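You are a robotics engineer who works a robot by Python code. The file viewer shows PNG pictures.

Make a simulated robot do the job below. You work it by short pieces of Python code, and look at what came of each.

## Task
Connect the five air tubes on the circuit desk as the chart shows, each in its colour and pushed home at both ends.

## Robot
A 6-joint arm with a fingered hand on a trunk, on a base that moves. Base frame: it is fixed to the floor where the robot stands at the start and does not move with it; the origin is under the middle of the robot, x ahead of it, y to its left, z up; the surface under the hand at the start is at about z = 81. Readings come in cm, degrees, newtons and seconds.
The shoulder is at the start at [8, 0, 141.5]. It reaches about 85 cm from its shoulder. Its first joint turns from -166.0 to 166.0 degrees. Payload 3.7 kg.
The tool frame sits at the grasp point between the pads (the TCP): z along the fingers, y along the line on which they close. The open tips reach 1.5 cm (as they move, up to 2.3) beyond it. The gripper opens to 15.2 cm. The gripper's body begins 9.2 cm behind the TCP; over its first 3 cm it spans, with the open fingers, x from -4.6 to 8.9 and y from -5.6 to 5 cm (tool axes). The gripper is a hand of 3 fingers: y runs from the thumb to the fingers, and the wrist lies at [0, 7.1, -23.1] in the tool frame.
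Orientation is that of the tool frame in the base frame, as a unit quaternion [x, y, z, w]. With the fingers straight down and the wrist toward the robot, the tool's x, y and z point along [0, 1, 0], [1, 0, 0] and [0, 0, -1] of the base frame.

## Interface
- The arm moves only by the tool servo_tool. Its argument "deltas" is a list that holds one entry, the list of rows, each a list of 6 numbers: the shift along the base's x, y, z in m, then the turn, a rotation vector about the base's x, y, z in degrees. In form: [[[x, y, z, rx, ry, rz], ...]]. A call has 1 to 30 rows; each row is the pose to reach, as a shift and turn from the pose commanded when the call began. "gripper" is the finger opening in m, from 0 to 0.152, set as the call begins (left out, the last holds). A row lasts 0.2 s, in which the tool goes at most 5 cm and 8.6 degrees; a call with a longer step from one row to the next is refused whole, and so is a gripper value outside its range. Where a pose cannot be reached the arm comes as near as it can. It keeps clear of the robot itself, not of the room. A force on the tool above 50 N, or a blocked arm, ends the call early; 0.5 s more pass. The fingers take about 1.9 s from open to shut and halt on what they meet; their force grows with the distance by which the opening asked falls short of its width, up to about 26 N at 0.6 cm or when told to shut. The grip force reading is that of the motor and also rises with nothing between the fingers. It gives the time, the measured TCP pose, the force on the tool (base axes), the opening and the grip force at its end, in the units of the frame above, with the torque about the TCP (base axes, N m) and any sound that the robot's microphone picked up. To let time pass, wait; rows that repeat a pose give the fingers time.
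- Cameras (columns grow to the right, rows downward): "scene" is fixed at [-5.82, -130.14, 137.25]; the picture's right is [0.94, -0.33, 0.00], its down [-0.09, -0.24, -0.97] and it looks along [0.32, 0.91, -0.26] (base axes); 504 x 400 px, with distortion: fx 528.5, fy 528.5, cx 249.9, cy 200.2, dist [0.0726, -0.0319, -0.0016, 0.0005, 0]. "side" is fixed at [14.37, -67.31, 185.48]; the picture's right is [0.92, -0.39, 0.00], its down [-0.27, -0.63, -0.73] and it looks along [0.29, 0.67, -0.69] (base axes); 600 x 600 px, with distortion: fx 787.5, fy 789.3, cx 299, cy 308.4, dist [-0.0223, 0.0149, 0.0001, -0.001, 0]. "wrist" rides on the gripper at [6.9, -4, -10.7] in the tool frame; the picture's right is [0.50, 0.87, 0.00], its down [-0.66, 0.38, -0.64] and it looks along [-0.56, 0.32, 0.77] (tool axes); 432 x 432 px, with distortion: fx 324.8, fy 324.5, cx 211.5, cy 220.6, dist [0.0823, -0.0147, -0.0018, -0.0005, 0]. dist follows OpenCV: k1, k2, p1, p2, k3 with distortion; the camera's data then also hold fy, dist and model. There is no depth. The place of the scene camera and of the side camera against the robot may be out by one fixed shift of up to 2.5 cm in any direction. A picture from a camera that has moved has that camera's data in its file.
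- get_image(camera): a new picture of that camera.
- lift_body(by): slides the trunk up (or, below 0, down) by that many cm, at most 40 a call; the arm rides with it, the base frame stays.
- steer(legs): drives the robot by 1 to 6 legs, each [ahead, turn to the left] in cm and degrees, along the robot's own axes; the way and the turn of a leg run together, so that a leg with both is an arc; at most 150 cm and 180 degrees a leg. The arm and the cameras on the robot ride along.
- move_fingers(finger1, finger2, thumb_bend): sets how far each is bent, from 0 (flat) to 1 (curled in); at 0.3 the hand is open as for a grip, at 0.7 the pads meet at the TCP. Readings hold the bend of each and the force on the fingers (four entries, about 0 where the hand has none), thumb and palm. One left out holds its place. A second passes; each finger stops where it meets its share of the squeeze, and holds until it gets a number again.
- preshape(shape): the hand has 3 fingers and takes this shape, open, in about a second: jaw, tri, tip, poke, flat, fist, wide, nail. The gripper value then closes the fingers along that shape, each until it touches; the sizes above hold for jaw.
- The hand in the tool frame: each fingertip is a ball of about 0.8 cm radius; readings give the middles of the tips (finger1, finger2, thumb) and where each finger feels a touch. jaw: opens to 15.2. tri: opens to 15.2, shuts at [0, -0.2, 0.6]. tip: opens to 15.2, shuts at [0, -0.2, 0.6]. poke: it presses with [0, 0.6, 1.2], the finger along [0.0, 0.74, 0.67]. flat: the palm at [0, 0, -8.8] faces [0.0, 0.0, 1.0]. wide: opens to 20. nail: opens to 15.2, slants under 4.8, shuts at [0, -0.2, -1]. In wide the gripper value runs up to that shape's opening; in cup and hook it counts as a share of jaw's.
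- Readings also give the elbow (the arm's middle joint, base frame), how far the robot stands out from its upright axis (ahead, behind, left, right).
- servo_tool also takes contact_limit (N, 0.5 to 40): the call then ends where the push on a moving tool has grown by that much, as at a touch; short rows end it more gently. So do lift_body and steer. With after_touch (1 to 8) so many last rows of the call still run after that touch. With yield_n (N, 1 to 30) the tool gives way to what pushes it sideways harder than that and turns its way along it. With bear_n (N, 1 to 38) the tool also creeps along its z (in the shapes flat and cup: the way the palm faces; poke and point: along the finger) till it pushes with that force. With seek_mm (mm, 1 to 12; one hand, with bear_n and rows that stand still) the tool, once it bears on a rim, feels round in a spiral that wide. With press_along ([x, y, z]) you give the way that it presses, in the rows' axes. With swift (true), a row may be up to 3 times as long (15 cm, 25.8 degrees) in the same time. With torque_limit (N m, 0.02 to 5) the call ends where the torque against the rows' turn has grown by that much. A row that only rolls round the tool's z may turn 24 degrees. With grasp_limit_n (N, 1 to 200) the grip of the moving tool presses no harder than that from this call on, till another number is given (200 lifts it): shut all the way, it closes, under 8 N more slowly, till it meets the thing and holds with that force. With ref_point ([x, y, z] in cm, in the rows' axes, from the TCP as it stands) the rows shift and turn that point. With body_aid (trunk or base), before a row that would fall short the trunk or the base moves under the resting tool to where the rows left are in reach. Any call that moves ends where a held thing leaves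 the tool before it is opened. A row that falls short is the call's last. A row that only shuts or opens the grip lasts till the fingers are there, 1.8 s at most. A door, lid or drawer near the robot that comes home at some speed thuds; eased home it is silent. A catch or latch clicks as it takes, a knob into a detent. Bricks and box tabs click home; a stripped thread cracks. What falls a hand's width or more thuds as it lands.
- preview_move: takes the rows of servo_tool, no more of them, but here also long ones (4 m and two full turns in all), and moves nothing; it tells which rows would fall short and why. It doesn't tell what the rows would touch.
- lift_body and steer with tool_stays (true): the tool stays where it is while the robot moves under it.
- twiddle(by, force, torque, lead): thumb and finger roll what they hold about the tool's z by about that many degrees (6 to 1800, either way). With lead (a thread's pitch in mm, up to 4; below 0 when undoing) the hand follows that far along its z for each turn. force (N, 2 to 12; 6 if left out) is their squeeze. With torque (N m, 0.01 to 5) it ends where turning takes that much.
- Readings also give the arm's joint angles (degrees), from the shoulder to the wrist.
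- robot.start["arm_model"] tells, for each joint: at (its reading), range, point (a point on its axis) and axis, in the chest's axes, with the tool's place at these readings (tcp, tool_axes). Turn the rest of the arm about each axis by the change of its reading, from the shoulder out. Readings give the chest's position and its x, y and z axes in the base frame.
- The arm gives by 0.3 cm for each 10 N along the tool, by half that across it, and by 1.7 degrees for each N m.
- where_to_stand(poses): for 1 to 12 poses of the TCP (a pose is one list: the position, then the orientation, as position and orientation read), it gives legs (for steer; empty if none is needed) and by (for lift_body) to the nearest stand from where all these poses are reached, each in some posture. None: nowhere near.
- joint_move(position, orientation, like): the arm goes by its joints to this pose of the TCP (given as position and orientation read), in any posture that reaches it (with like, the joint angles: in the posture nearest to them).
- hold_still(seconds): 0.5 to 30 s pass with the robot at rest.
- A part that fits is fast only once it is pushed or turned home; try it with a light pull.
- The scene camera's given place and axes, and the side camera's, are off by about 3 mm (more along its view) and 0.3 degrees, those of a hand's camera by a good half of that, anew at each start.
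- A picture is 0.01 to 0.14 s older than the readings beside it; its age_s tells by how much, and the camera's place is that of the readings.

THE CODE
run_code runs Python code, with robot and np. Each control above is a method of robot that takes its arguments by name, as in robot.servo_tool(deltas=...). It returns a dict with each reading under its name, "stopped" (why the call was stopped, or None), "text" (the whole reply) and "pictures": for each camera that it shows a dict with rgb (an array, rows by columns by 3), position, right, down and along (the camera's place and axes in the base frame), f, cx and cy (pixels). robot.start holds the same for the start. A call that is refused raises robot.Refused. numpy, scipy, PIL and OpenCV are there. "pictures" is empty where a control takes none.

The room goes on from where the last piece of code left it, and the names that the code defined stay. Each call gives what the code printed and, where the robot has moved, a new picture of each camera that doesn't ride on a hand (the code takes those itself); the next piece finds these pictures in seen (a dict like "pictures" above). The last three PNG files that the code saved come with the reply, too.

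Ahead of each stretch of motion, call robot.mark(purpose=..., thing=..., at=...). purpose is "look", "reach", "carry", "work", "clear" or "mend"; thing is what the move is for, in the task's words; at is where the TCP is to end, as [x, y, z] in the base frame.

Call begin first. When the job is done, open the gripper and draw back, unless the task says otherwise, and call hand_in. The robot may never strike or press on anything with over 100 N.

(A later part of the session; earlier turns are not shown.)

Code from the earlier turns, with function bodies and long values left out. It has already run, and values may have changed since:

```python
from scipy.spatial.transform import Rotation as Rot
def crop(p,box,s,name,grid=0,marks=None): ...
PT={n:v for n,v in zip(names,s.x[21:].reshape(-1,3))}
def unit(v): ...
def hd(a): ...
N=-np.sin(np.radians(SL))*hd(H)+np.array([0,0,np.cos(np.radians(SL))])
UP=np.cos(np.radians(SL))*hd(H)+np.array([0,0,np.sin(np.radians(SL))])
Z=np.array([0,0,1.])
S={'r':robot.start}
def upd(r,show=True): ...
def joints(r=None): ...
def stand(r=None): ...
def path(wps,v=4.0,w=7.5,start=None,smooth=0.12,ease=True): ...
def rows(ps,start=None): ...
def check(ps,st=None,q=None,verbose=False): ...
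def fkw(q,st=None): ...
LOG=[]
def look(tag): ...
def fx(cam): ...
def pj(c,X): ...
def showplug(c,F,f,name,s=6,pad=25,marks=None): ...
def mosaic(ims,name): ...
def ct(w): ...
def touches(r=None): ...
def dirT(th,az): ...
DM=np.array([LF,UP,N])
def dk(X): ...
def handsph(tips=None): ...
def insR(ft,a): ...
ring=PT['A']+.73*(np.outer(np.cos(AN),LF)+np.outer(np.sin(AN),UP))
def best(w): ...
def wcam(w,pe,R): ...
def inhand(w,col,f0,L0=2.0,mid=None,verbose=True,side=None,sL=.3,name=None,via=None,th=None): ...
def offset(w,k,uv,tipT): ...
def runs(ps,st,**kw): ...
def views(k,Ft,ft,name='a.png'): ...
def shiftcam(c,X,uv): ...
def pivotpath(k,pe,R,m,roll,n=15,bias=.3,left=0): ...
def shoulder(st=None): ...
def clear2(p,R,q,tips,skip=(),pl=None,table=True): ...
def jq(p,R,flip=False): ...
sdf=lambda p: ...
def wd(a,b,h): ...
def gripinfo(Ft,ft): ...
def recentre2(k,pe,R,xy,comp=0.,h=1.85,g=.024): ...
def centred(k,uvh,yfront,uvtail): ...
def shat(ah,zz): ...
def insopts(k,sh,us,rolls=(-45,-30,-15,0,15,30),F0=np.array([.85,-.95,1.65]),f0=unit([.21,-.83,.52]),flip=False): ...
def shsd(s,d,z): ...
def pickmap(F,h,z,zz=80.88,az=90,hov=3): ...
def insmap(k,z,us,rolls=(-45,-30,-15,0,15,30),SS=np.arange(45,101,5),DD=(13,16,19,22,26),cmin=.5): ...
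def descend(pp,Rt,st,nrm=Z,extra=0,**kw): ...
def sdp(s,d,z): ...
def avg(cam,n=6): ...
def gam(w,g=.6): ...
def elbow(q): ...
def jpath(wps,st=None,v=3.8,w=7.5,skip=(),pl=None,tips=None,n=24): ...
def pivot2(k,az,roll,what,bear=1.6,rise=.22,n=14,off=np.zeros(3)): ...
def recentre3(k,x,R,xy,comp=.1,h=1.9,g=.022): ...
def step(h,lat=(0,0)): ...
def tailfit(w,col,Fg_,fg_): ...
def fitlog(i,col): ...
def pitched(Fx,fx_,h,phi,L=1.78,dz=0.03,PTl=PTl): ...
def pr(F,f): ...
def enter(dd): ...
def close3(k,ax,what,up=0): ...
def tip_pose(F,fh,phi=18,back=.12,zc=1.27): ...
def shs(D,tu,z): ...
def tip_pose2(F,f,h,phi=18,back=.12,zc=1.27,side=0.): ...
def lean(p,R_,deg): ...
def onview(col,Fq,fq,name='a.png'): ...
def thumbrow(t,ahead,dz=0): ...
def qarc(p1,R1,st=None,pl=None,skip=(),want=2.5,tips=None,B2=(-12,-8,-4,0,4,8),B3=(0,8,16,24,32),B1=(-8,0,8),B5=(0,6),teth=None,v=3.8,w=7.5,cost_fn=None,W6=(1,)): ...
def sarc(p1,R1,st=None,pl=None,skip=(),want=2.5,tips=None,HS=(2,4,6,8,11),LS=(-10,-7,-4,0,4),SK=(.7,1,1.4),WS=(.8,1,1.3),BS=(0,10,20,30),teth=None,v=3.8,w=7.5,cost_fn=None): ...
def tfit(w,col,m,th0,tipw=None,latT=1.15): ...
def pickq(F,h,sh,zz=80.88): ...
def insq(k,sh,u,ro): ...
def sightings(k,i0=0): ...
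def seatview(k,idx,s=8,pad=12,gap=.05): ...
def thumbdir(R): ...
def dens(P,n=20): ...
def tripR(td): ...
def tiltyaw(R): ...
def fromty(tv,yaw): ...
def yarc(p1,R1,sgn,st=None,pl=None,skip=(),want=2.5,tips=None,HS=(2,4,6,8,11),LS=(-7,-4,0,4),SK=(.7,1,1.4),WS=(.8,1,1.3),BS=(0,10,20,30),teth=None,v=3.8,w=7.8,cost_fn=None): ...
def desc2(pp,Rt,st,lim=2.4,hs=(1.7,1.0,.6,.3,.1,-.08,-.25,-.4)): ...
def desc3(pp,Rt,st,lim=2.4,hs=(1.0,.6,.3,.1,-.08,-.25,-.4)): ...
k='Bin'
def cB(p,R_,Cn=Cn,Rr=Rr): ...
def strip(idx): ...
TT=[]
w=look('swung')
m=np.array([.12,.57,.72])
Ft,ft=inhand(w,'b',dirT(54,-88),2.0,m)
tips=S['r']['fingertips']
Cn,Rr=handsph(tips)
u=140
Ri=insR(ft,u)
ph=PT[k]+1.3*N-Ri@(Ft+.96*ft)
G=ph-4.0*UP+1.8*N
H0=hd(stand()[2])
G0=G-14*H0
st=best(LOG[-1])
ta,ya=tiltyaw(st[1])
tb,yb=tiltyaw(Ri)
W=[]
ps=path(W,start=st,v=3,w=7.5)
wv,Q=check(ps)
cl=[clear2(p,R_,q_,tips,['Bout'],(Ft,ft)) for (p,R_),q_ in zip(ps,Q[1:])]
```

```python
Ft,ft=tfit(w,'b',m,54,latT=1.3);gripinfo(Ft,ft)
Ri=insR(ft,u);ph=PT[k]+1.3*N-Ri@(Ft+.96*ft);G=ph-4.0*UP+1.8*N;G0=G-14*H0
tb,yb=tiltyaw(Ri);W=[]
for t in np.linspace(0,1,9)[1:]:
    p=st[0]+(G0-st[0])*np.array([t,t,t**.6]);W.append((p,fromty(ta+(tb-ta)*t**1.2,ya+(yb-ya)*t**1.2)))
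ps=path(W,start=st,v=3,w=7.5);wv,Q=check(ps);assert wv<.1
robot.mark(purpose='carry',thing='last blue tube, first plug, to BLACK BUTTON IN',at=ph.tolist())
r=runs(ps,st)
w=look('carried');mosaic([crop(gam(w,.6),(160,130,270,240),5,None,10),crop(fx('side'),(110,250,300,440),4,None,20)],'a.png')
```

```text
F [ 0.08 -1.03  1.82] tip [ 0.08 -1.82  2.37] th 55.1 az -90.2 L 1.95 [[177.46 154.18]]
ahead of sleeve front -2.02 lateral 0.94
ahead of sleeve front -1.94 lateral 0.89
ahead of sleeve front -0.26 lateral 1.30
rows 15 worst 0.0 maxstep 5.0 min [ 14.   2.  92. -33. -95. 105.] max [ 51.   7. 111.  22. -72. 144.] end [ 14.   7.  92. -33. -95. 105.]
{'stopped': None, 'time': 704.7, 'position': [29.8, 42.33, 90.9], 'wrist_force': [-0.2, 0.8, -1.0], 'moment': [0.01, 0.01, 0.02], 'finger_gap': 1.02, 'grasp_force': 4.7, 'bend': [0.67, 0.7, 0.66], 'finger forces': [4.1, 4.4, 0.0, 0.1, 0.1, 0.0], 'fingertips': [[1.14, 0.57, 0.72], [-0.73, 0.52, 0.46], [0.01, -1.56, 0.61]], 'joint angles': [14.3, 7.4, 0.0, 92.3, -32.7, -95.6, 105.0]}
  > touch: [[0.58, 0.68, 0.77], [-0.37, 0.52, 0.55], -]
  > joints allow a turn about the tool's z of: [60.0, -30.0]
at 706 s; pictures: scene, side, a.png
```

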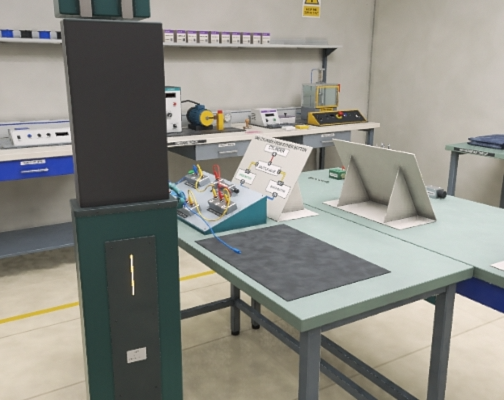

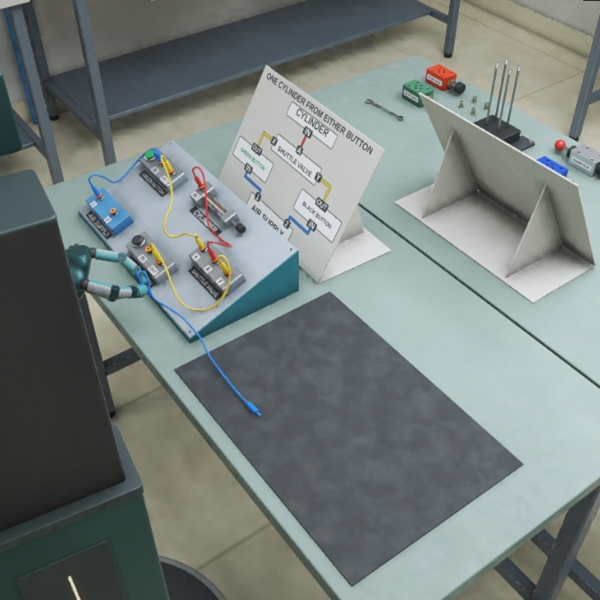

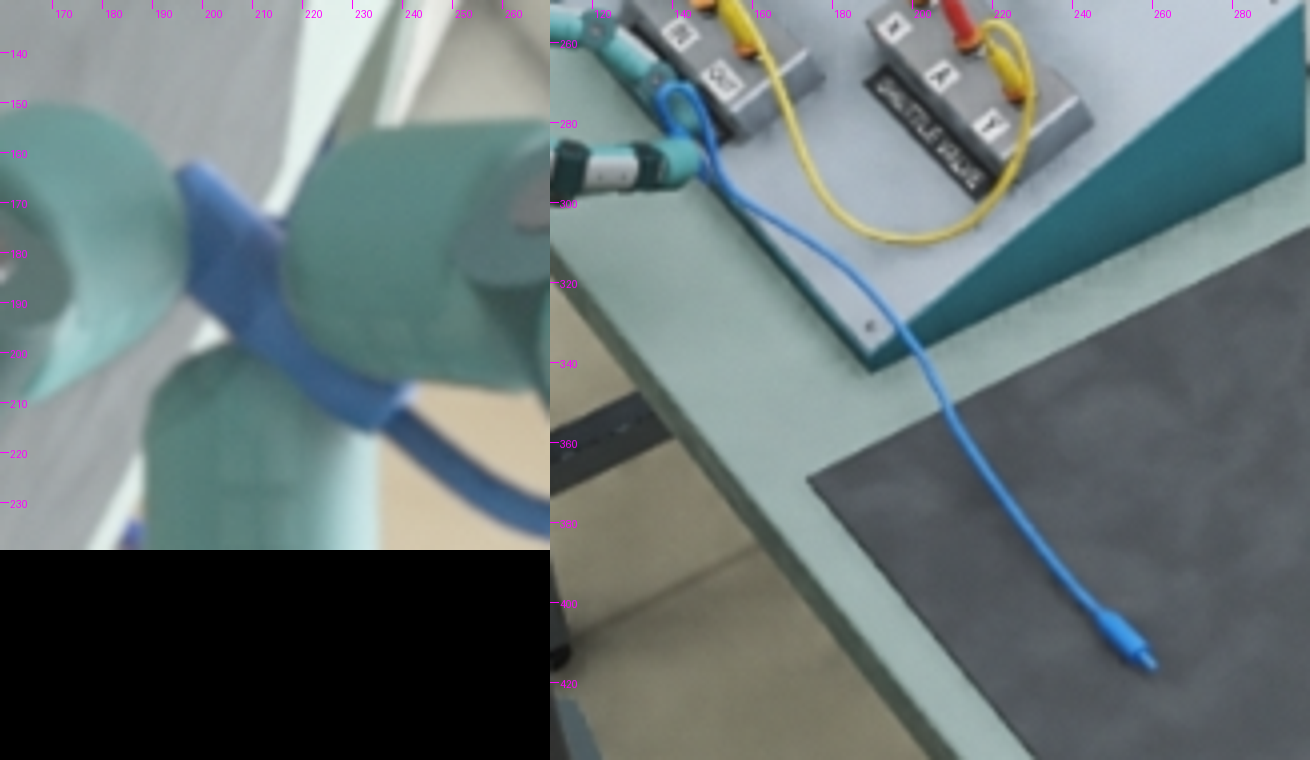

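```python
r=upd(robot.steer(legs=[[14,0]]))
w=look('after steer');pe,R=best(w);print(stand(),sdf(shoulder()),(pe+R@(Ft+.96*ft)-PT[k])@DM.T)
sd_=avg('side',16);sc_=avg('scene',20);M=np.array([pe+R@(Ft+.96*ft),pe+R@Ft,pe+R@(Ft-2.8*ft)]);ims=[showplug(gam(ct(w),.6),Ft,ft,None,5,22)]
for c,hw,s in((sd_,18,16),(sc_,12,24)):
    u_=pj(c,M[1])[0].astype(int);ims.append(crop(gam(c,.8),(u_[0]-hw,u_[1]-hw,u_[0]+hw,u_[1]+hw),s,None,5,marks=pj(c,M)));print(pj(c,M))
mosaic(ims,'a.png')
```

```text
{'stopped': None, 'time': 708.2, 'position': [28.68, 56.22, 90.77], 'wrist_force': [-0.2, 0.3, 0.4], 'moment': [-0.01, 0.0, 0.0], 'finger_gap': 0.64, 'grasp_force': 6.4, 'bend': [0.7, 0.67, 0.66], 'finger forces': [6.1, 6.1, 0.0, 0.1, 0.1, 0.0], 'fingertips': [[0.66, 0.38, 0.46], [-1.04, 0.69, 0.63], [0.01, -1.56, 0.61]], 'joint angles': [14.3, 7.2, 0.0, 92.6, -32.6, -95.4, 104.6]}
  > touch: [[0.26, 0.46, 0.6], [-0.79, 0.61, 0.65], -]
(4.62, 20.05, np.float64(94.4048577803288), 137.42) (np.float64(66.98482679749833), np.float64(24.026585562130364)) [ 0.06 -4.02  3.12]
[[124.79 251.36]
 [122.62 248.39]
 [116.16 239.58]]
[[173.47 197.35]
 [172.58 195.09]
 [169.97 188.43]]
at 708 s; pictures: scene, side, a.png
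```

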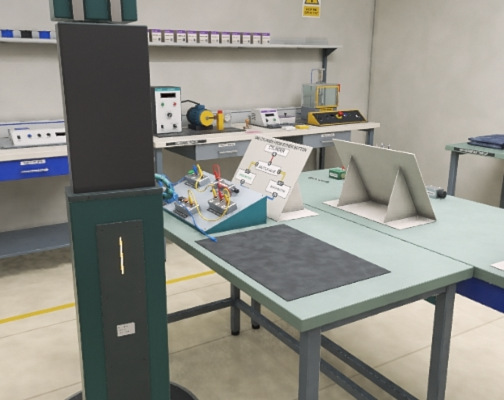

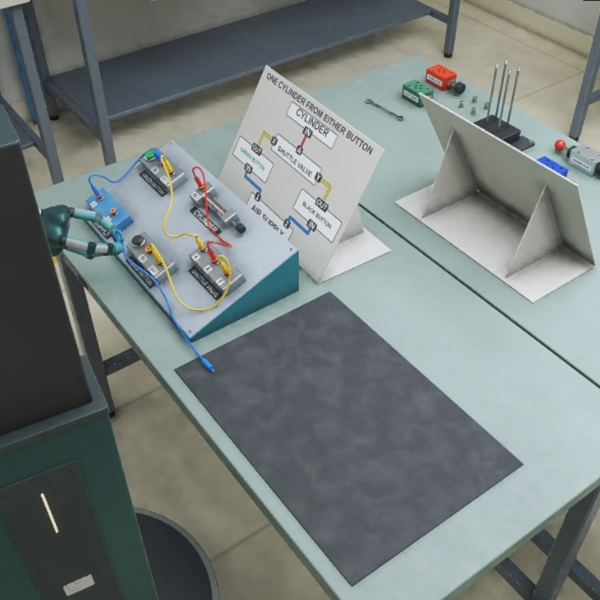

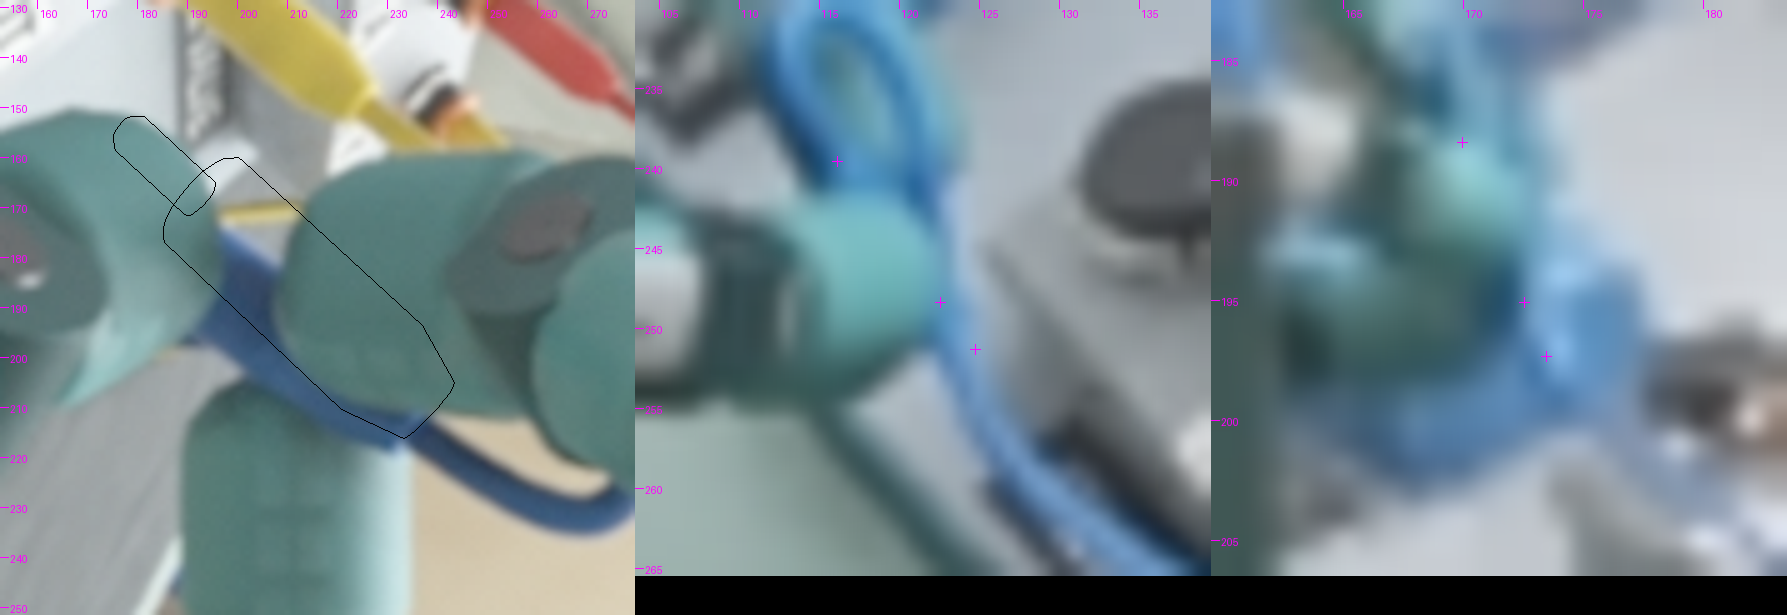

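```python
def avgw(n=8,tag='avg'):
    w=look(tag);w['rgb']=np.mean([w['rgb'].astype(float)]+[robot.get_image(camera='wrist')['pictures']['wrist']['rgb'].astype(float) for _ in range(n-1)],0).round().astype(np.uint8);return w
w=avgw();m=np.array([-.23,.54,.6])
for th0 in (45,55,65):
    F2,f2=inhand(w,'b',dirT(th0,-100),1.95,m,th=th0);gripinfo(F2,f2);print('   perp to fingers',np.degrees(np.arcsin(f2@unit([1.7,-.31,-.17]))).round(1),pj(sd_,pe+R@(F2+.96*f2)),pj(sc_,pe+R@(F2+.96*f2)))
F2,f2=inhand(w,'b',dirT(55,-100),1.95,m,th=55)
def blue(c,k_=3):
    a=c['rgb'].astype(float);q=dict(c);q['rgb']=np.dstack([np.clip((a[...,2]-a[...,1])*k_+40,0,255)]*3).astype(np.uint8);return q
mosaic([showplug(gam(ct(w),.6),F2,f2,None,7,22),crop(sd_,(112,238,132,262),26,None,1),crop(blue(sd_),(112,238,132,262),26,None,1)],'a.png')
```

```text
F [-0.71 -0.69  1.98] tip [-0.95 -1.24  2.58] theta 45.0 az -113.7 L 1.91 off [-0.06 -0.   -0.03]
ahead of sleeve front -2.16 lateral 0.82
ahead of sleeve front -1.75 lateral 0.87
ahead of sleeve front -0.61 lateral 1.66
   perp to fingers -13.4 [[125.75 254.48]] [[173.87 197.8 ]]
F [-0.54 -1.    1.75] tip [-0.7  -1.68  2.24] theta 55.0 az -103.3 L 1.95 off [-0.06 -0.01 -0.03]
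ahead of sleeve front -2.07 lateral 0.86
ahead of sleeve front -1.90 lateral 0.88
ahead of sleeve front -0.31 lateral 1.35
   perp to fingers -5.6 [[123.81 254.31]] [[172.81 198.16]]
F [-0.34 -1.19  1.45] tip [-0.41 -1.96  1.81] theta 65.0 az -95.4 L 1.93 off [-0.05 -0.01 -0.03]
ahead of sleeve front -1.92 lateral 0.87
ahead of sleeve front -1.99 lateral 0.87
ahead of sleeve front -0.06 lateral 0.98
   perp to fingers 2.1 [[121.59 253.46]] [[171.65 198.05]]
F [-0.54 -1.    1.75] tip [-0.7  -1.68  2.24] theta 55.0 az -103.3 L 1.95 off [-0.06 -0.01 -0.03]
at 708 s; pictures: a.png
```

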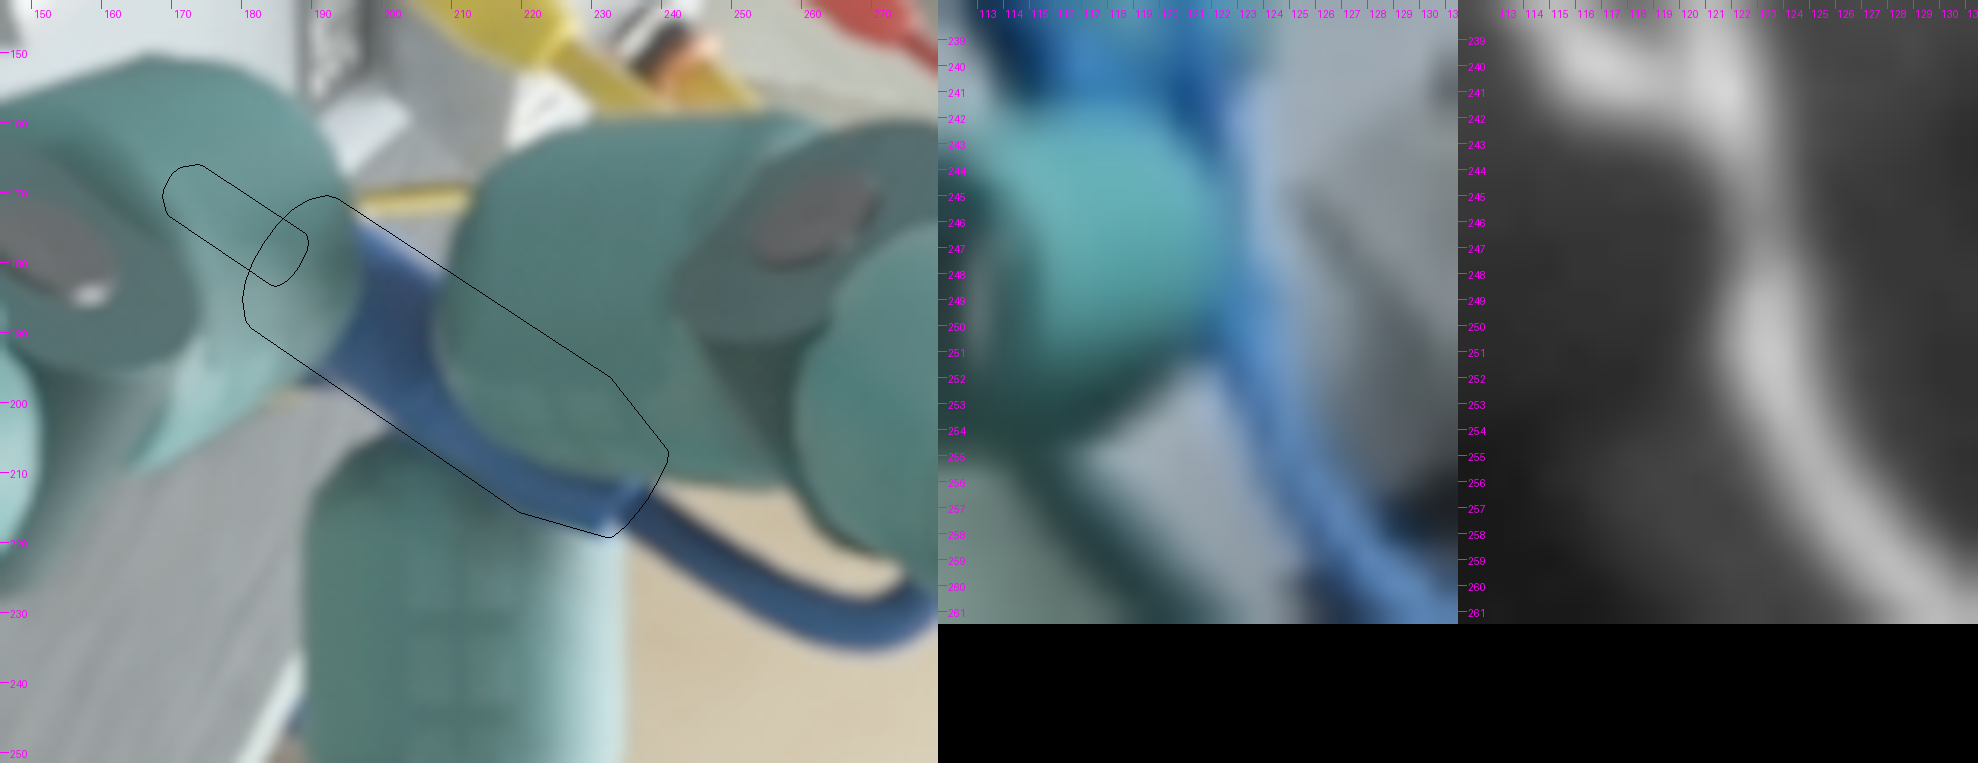

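```python
Ft,ft=inhand(w,'b',dirT(57,-101),1.95,m,th=57);tips=S['r']['fingertips'];Cn,Rr=handsph(tips)
Ri=insR(ft,u);ph=PT[k]+1.3*N-Ri@(Ft+.96*ft);st=best(w)
ps=path([((st[0]+ph)/2+.6*N,Rot.from_matrix([st[1],Ri]).mean().as_matrix()),(ph,Ri)],start=st,v=1.6,w=5);wv,Q=check(ps);assert wv<.1
print([(round(float(c_),1),n_) for c_,n_ in [clear2(p,R_,q_,tips,['Bout',k],(Ft,ft)) for (p,R_),q_ in zip(ps,Q[1:])]],[cB(p,R_,Cn,Rr) for p,R_ in ps],clear2(ph-1.7*N,Ri,Q[-1],tips,['Bout',k]))
r=runs(ps+[ps[-1]],st)
w,c,sd_,sc_=views(k,Ft,ft);showplug(gam(ct(w),.6),Ft,ft,'b.png',6,45)
```

```text
F [-0.5  -1.05  1.69] tip [-0.64 -1.75  2.16] theta 57.0 az -101.6 L 1.95 off [-0.06 -0.01 -0.03]
rows 6 worst 0.0 maxstep 3.0 min [ 14.   7.  87. -36. -95. 105.] max [ 20.   9.  93. -33. -82. 111.] end [ 20.   9.  87. -36. -82. 111.]
[(4.0, 'box2'), (3.6, 'box2'), (3.1, 'bbtn'), (2.1, 'bbtn'), (1.2, 'bbtn'), (0.9, 'bbtn')] [5.0, 4.4, 3.8, 3.1, 2.8, 2.6] (np.float64(-0.21142351232706247), 'bbtn')
{'stopped': None, 'time': 709.8, 'position': [33.25, 57.18, 90.56], 'wrist_force': [-0.1, 0.0, -0.3], 'moment': [0.02, -0.04, 0.01], 'finger_gap': 0.64, 'grasp_force': 6.0, 'bend': [0.7, 0.67, 0.66], 'finger forces': [6.3, 6.2, 0.1, 0.0, 0.1, 0.0], 'fingertips': [[0.66, 0.38, 0.46], [-1.04, 0.69, 0.63], [0.01, -1.56, 0.61]], 'joint angles': [19.7, 8.8, 0.0, 87.3, -36.2, -82.6, 110.8]}
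  > touch: [[0.3, 0.46, 0.6], [-0.75, 0.66, 0.75], -]
  > joints allow a turn about the tool's z of: [50.0, -60.0]
tip-port (a,b,h) [-0.17 -0.02  1.37] dir [ 0. -0. -1.]
[[169.8, 168.2], [186.1, 179.2], [146.5, 150.8]]
[[145.2, 244.8], [143.1, 241.9], [147.8, 248.5]]
[[184.5, 196.7], [183.7, 194.4], [185.6, 199.7]]
at 710 s; pictures: scene, side, a.png, b.png
```

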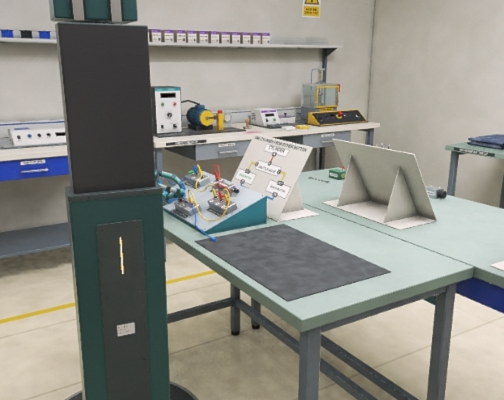

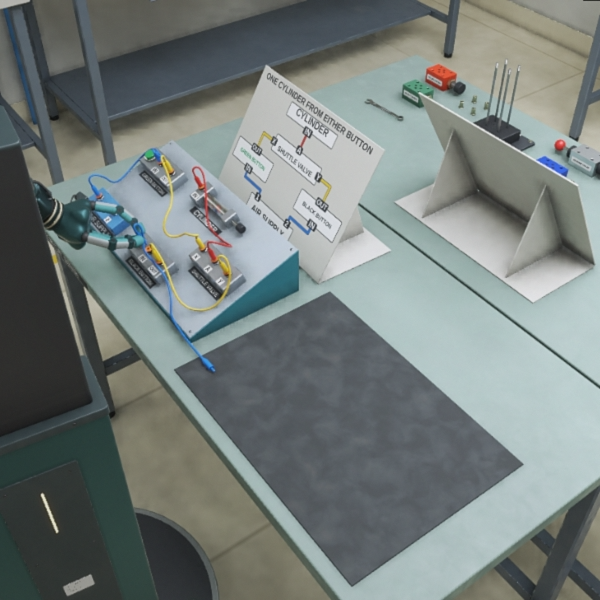

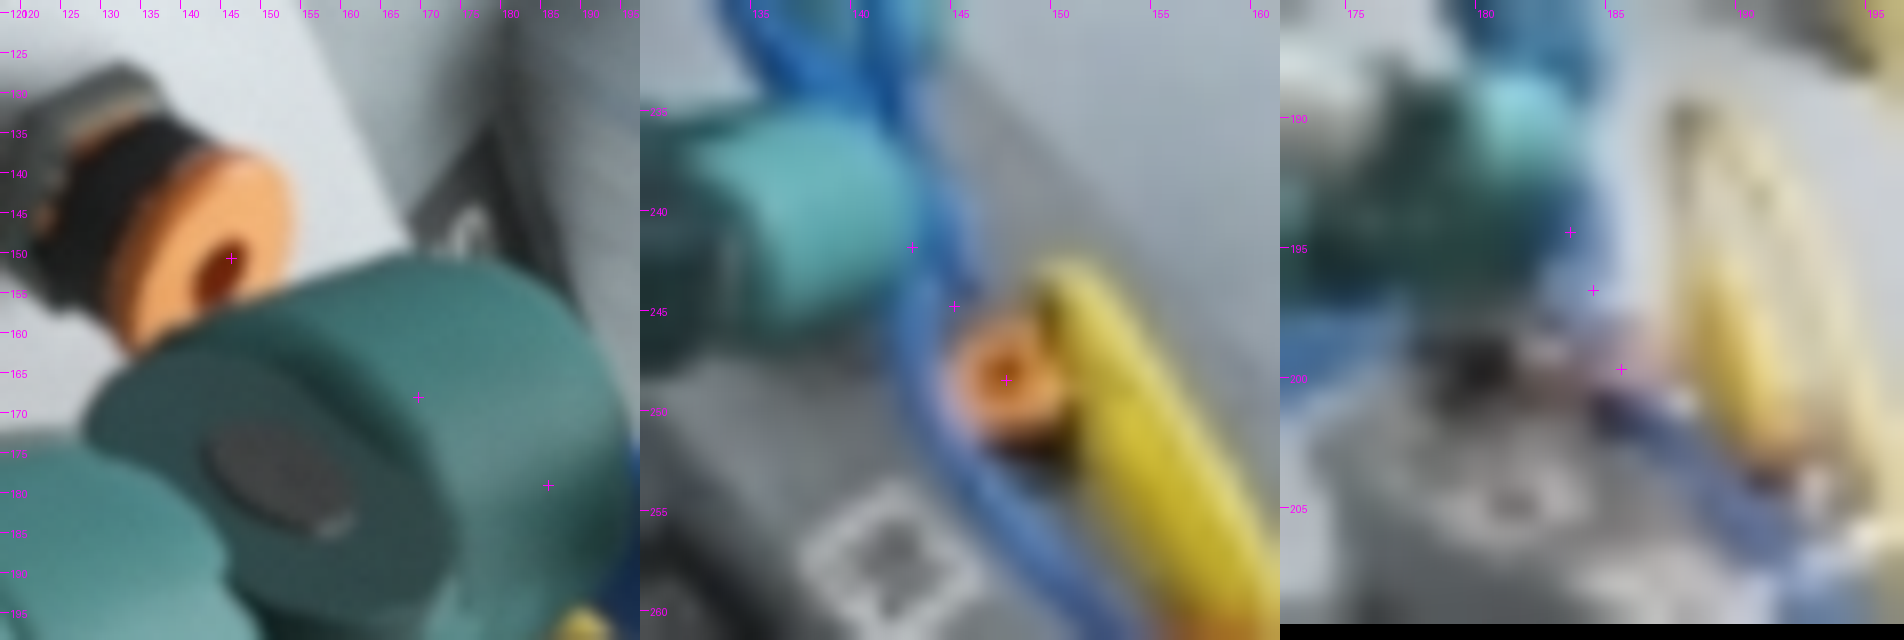

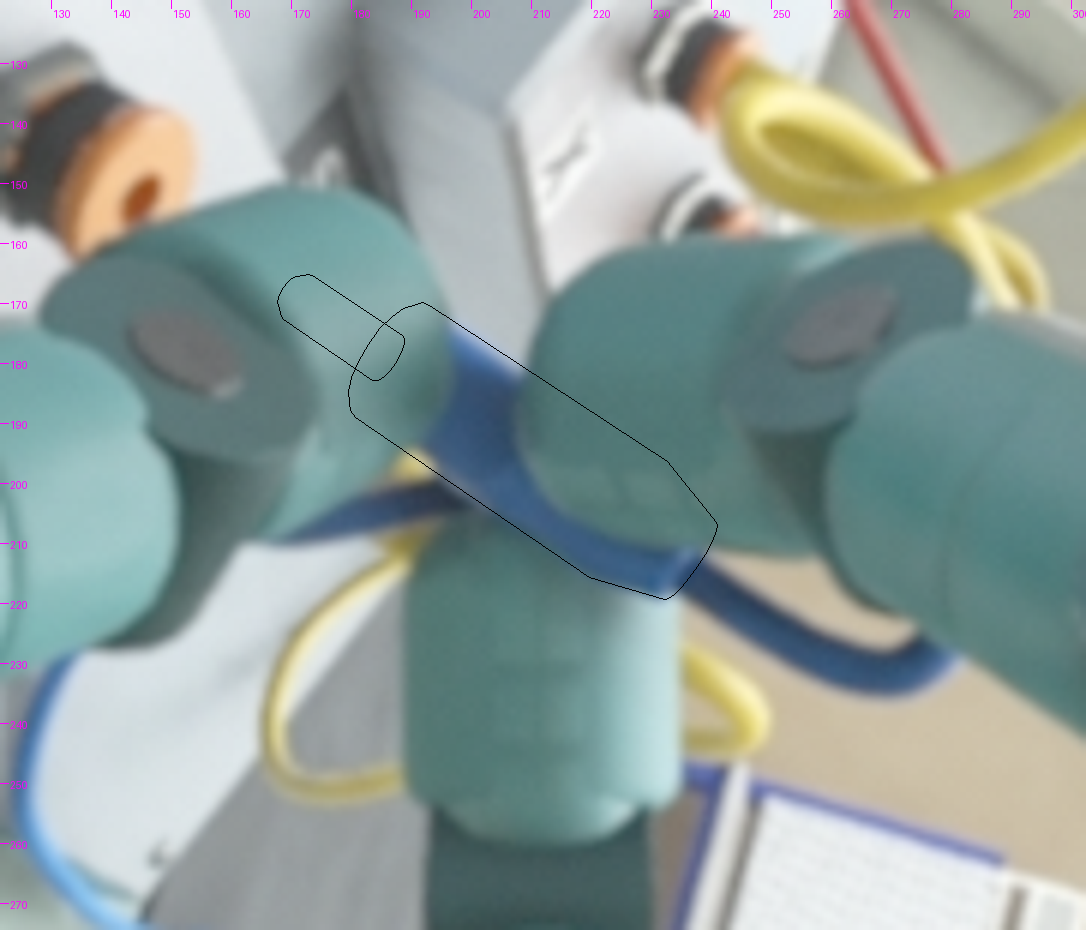

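```python
def cbtn(p,R_,tips_):
    C_,r_=handsph(tips_);D=dk(p+C_@R_.T);e=np.maximum(np.linalg.norm(D[:,:2]-[22.2,-8],axis=1)-1.6,0);d=np.hypot(e,np.maximum(D[:,2]-.6,0))-r_;return round(float(d.min()),1)
print(dk(PT['Bin']))
for u_ in (140,150,158,165):
  for ro in (-45,-35):
    R_=insR(ft,u_);p=PT[k]+.6*N-R_@Ft;pp_=pivotpath(k,p,R_,m,ro,n=6)
    seq=[(p+1.6*N,R_),(p,R_)]+pp_+[(pp_[-1][0]-1.2*N,pp_[-1][1]),(pp_[-1][0]+5*N,pp_[-1][1])]
    Q=np.array([jq(a,b) for a,b in seq])
    print(u_,ro,'thumb',round(thumbdir(seq[-1][1])),'j5',Q[:,4].min().round(),'btn',[cbtn(a,b,tips) for a,b in seq],'Bout',min(cB(a,b,Cn,Rr) for a,b in seq),clear2(p,R_,Q[1],tips,[k,'Bout']))
sd_=avg('side',24);w=avgw(6,'at Bin');pe,R=best(w);c=wcam(w,pe,R)
ring=np.array([wd([22.2+1.6*np.cos(a),-8+1.6*np.sin(a),.6]) for a in np.linspace(0,2*np.pi,12)]).reshape(-1,3)
mosaic([crop(sd_,(138,236,154,254),36,None,1),crop(blue(sd_),(138,236,154,254),36,None,1),crop(c,(0,0,220,220),3,None,20,marks=pj(c,ring))],'a.png')
```

```text
[[17.94 -7.91 -0.09]]
140 -45 thumb 83 j5 -86.0 btn [0.8, -0.2, -0.3, -0.2, 0.1, 0.3, 0.6, 0.7, -0.2, 5.6] Bout 2.5 (np.float64(-0.20591955995938804), 'bbtn')
140 -35 thumb 93 j5 -90.0 btn [0.8, -0.2, -0.2, -0.1, 0.2, 0.3, 0.6, 0.7, -0.3, 5.6] Bout 2.4 (np.float64(-0.20591955995938804), 'bbtn')
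150 -45 thumb 93 j5 -90.0 btn [1.2, 0.3, 0.2, 0.1, 0.2, 0.3, 0.6, 0.7, -0.3, 5.6] Bout 2.4 (np.float64(0.319407242484931), 'bbtn')
150 -35 thumb 103 j5 -97.0 btn [1.2, 0.3, 0.2, 0.2, 0.3, 0.4, 0.6, 0.7, -0.3, 5.6] Bout 2.0 (np.float64(0.319407242484931), 'bbtn')
158 -45 thumb 101 j5 -95.0 btn [1.4, 0.7, 0.6, 0.4, 0.4, 0.4, 0.6, 0.7, -0.3, 5.6] Bout 2.1 (np.float64(0.46845575370276804), 'box2')
158 -35 thumb 111 j5 -102.0 btn [1.4, 0.7, 0.6, 0.5, 0.5, 0.5, 0.6, 0.7, -0.2, 5.6] Bout 1.7 (np.float64(0.46845575370276804), 'box2')
165 -45 thumb 108 j5 -100.0 btn [1.6, 0.9, 0.9, 0.7, 0.5, 0.5, 0.6, 0.7, -0.2, 5.6] Bout 1.8 (np.float64(0.5608607984383105), 'box2')
165 -35 thumb 118 j5 -106.0 btn [1.6, 0.9, 0.9, 0.8, 0.6, 0.6, 0.7, 0.8, -0.1, 5.6] Bout 1.4 (np.float64(0.5608607984383105), 'box2')
Traceback (most recent call last):
  File "code552", line 11, in <module>
    ring=np.array([wd([22.2+1.6*np.cos(a),-8+1.6*np.sin(a),.6]) for a in np.linspace(0,2*np.pi,12)]).reshape(-1,3)
                   ~~^^^^^^^^^^^^^^^^^^^^^^^^^^^^^^^^^^^^^^^^^^
TypeError: wd() missing 2 required positional arguments: 'b' and 'h'
at 710 s; pictures: none, as the robot has not moved
```

```python
ring=np.array([wd(22.2+1.6*np.cos(a),-8+1.6*np.sin(a),.6) for a in np.linspace(0,2*np.pi,12)]).reshape(-1,3)
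tipT=Ft+.96*ft;e0,x,R=offset(w,k,np.array([145.1,152.7]),tipT);s2=shiftcam(sd_,PT[k],np.array([147.8,248.15]))
M=[]
for th0 in (50,54,58,62):
    F2,f2=inhand(w,'b',dirT(th0,-100),1.95,m,th=th0,verbose=False);X_=x+R@(F2+.96*f2);M.append(X_);print(th0,((X_-PT[k])@DM.T).round(2),pj(s2,X_))
mosaic([crop(sd_,(138,236,154,254),36,None,1,marks=pj(s2,np.array(M))),crop(blue(sd_),(138,236,154,254),36,None,1,marks=pj(s2,np.array(M))),crop(c,(0,0,220,220),3,None,20,marks=pj(c,ring))],'a.png')
```

```text
tip-port [-0.15  0.08  1.38] (readings only [-0.17 -0.02  1.37] )
50 [-0.6   0.2   1.43] [[146.97 244.68]]
54 [-0.35  0.14  1.37] [[146.23 244.43]]
58 [-0.11  0.07  1.37] [[145.41 244.05]]
62 [0.13 0.01 1.39] [[144.55 243.6 ]]
at 710 s; pictures: a.png
```

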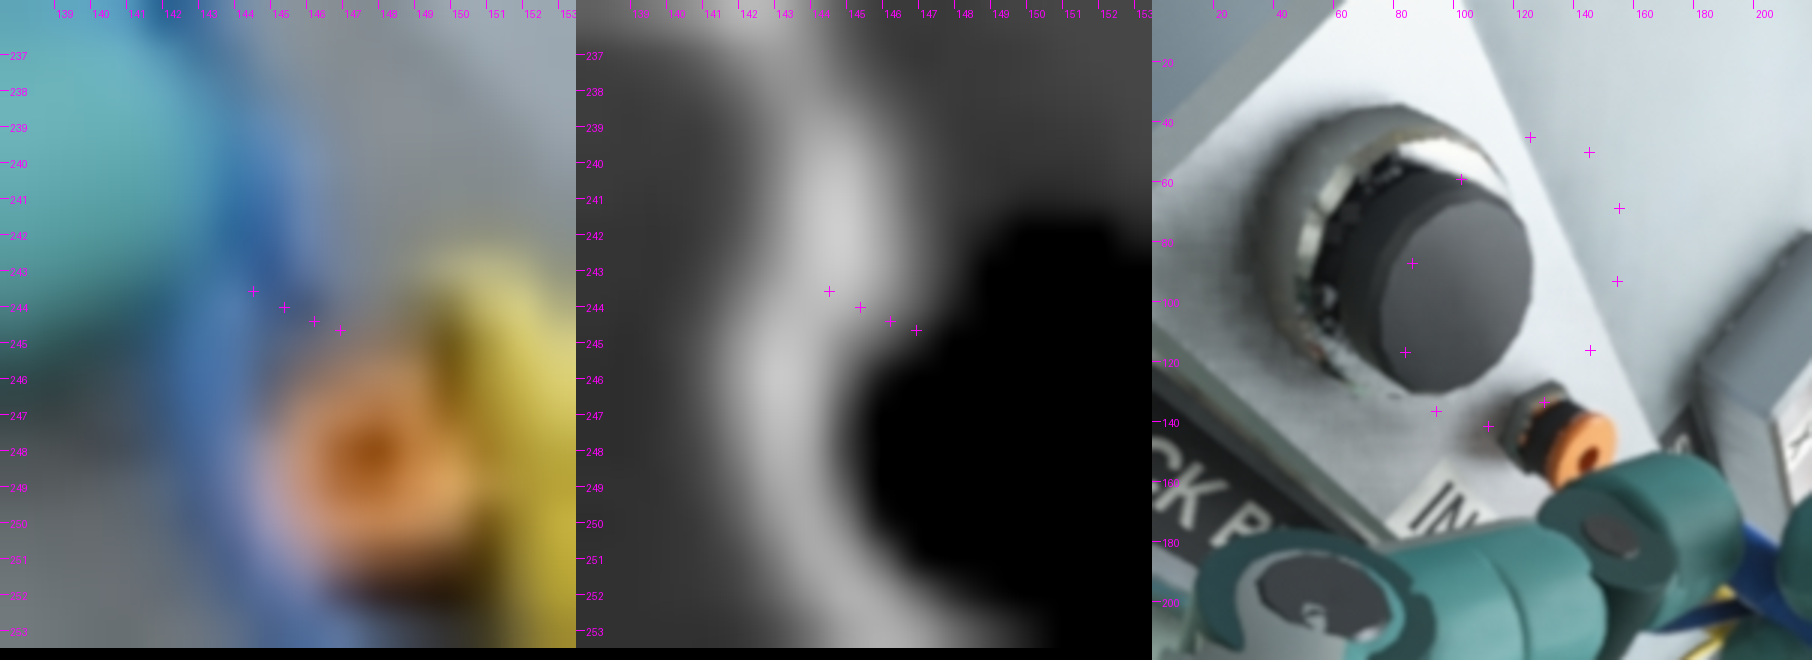

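```python
u=150;Rn=Rot.from_rotvec(np.radians(10)*N).as_matrix()@R;print(thumbdir(R),thumbdir(Rn))
tip_w=x+R@tipT;e=np.array([-.17,.08,1.37]);tgt=tip_w-e@DM+.55*N;ps=[]
for t in (.25,.6,.88,1,1):
    R_=Rot.from_rotvec(np.radians(10)*t*N).as_matrix()@R;ps.append((tip_w+(tgt-tip_w)*t-R_@tipT,R_))
r=upd(robot.servo_tool(deltas=[rows(ps,(x,R))]))
w,c,sd_,sc_=views(k,Ft,ft);showplug(gam(ct(w),.6),Ft,ft,'b.png',6,45)
```

```text
119.45545479029253 129.45545479029255
{'stopped': None, 'time': 711.0, 'position': [33.23, 57.57, 89.88], 'wrist_force': [-0.7, 0.4, -0.1], 'moment': [-0.03, 0.02, 0.0], 'finger_gap': 0.64, 'grasp_force': 6.2, 'bend': [0.7, 0.67, 0.66], 'finger forces': [6.1, 6.2, 0.0, 0.0, 0.0, 0.0], 'fingertips': [[0.66, 0.38, 0.46], [-1.04, 0.69, 0.63], [0.01, -1.56, 0.61]], 'joint angles': [19.8, 4.6, 0.0, 89.9, -35.4, -78.1, 102.2]}
  > touch: [[0.36, 0.54, 0.54], [-0.69, 0.6, 0.61], -]
  > joints allow a turn about the tool's z of: [50.0, -70.0]
tip-port (a,b,h) [ 0.19 -0.15  0.67] dir [ 0. -0. -1.]
[[169.8, 168.2], [186.1, 179.2], [161.3, 161.1]]
[[145.3, 246.4], [143.3, 243.5], [147.8, 248.5]]
[[184.5, 198.2], [183.6, 196.0], [185.6, 199.7]]
at 711 s; pictures: scene, side, a.png, b.png
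```

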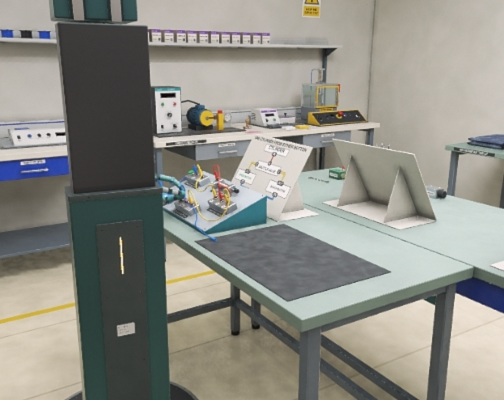

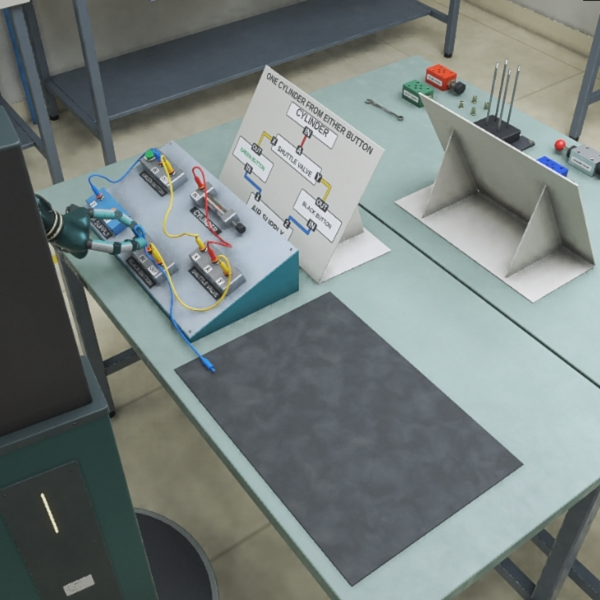

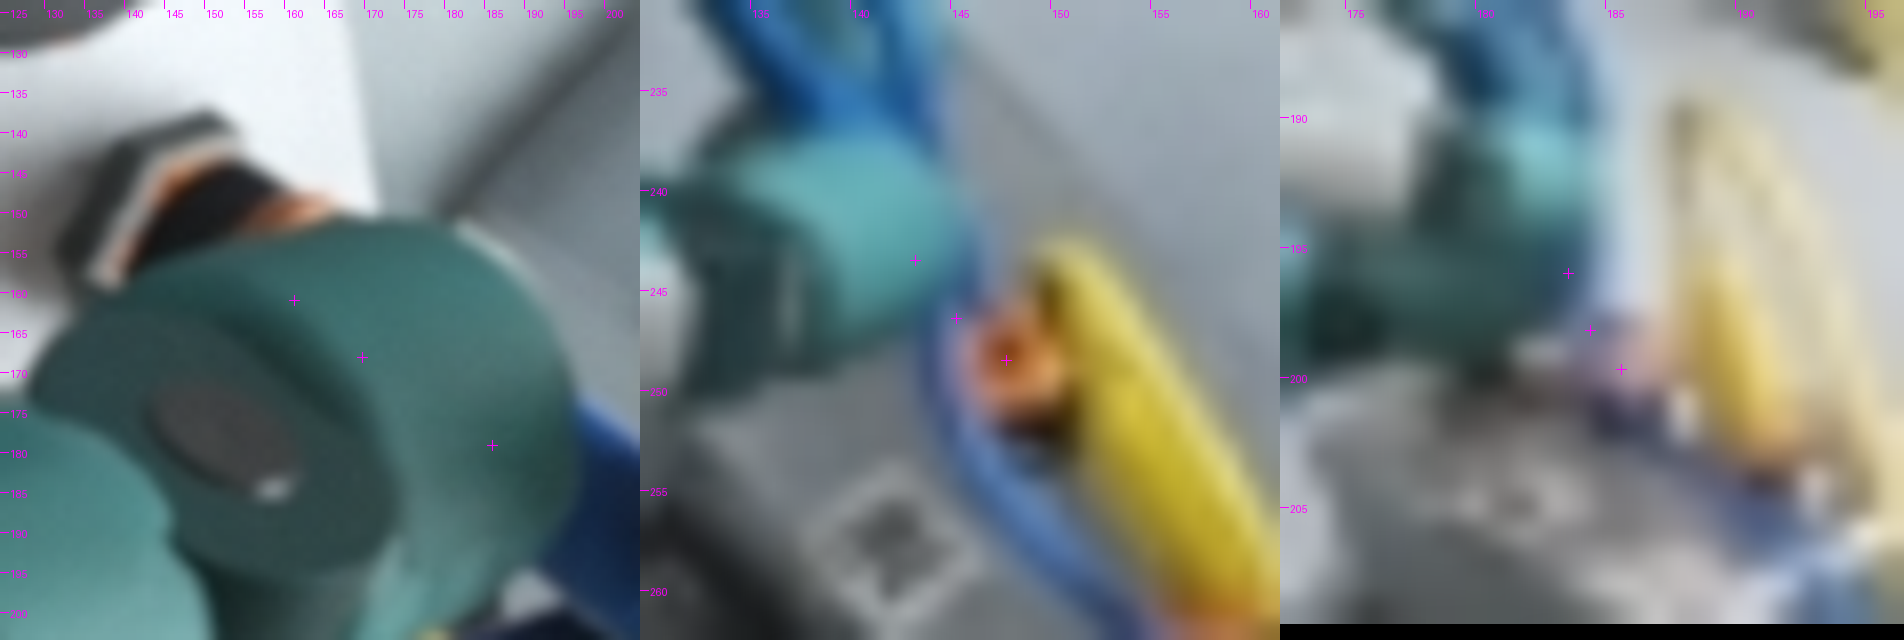

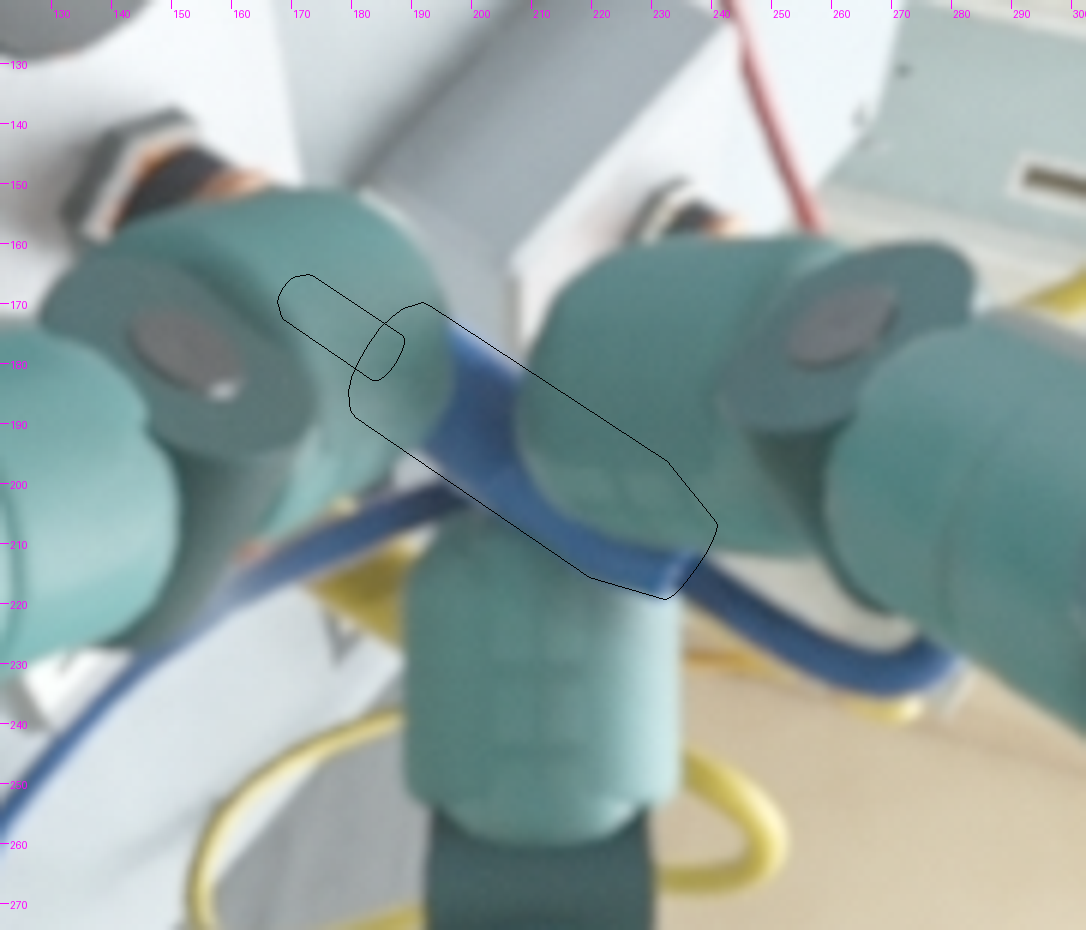

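```python
wprev=[l for l in LOG if l['tag']=='at Bin'][-2];xp,Rp=x,R;sdp_=s2
w=avgw(6,'at Bin');sd_=avg('side',24);e0,x,R=offset(w,k,np.array([160.6,163.4]),tipT);s2=shiftcam(sd_,PT[k],np.array([147.8,248.15]))
print('target',ps[-1][0],'x',x,'tcp',w['tcp'][0],'joints fk',fkw(joints())[0]-x)
def circ(c_,X_,r_=.8):
    d=unit(X_-np.array(c_['position']));a=unit(np.cross(d,Z));b=np.cross(d,a);return pj(c_,np.array([X_+r_*(np.cos(t)*a+np.sin(t)*b) for t in np.linspace(0,2*np.pi,17)[:-1]]))
t2=np.array(tips[1]);t1=np.array(tips[0])
mosaic([crop(sdp_,(132,224,154,252),30,None,1,marks=np.vstack([circ(sdp_,xp+Rp@t2),pj(sdp_,xp+Rp@tipT),pj(sdp_,xp+Rp@(Ft-2.8*ft))])),crop(s2,(132,224,154,252),30,None,1,marks=np.vstack([circ(s2,x+R@t2),pj(s2,x+R@tipT),pj(s2,x+R@(Ft-2.8*ft))]))],'a.png')
mosaic([crop(wprev,(115,120,165,170),12,None,5),crop(w,(130,130,180,180),12,None,5)],'b.png')
```

```text
tip-port [ 0.25 -0.06  0.65] (readings only [ 0.19 -0.15  0.67] )
target [33.37 57.39 89.77] x [33.24 57.58 89.83] tcp [33.23 57.57 89.88] joints fk [ 0.02 -0.17 -0.07]
at 711 s; pictures: a.png, b.png
```

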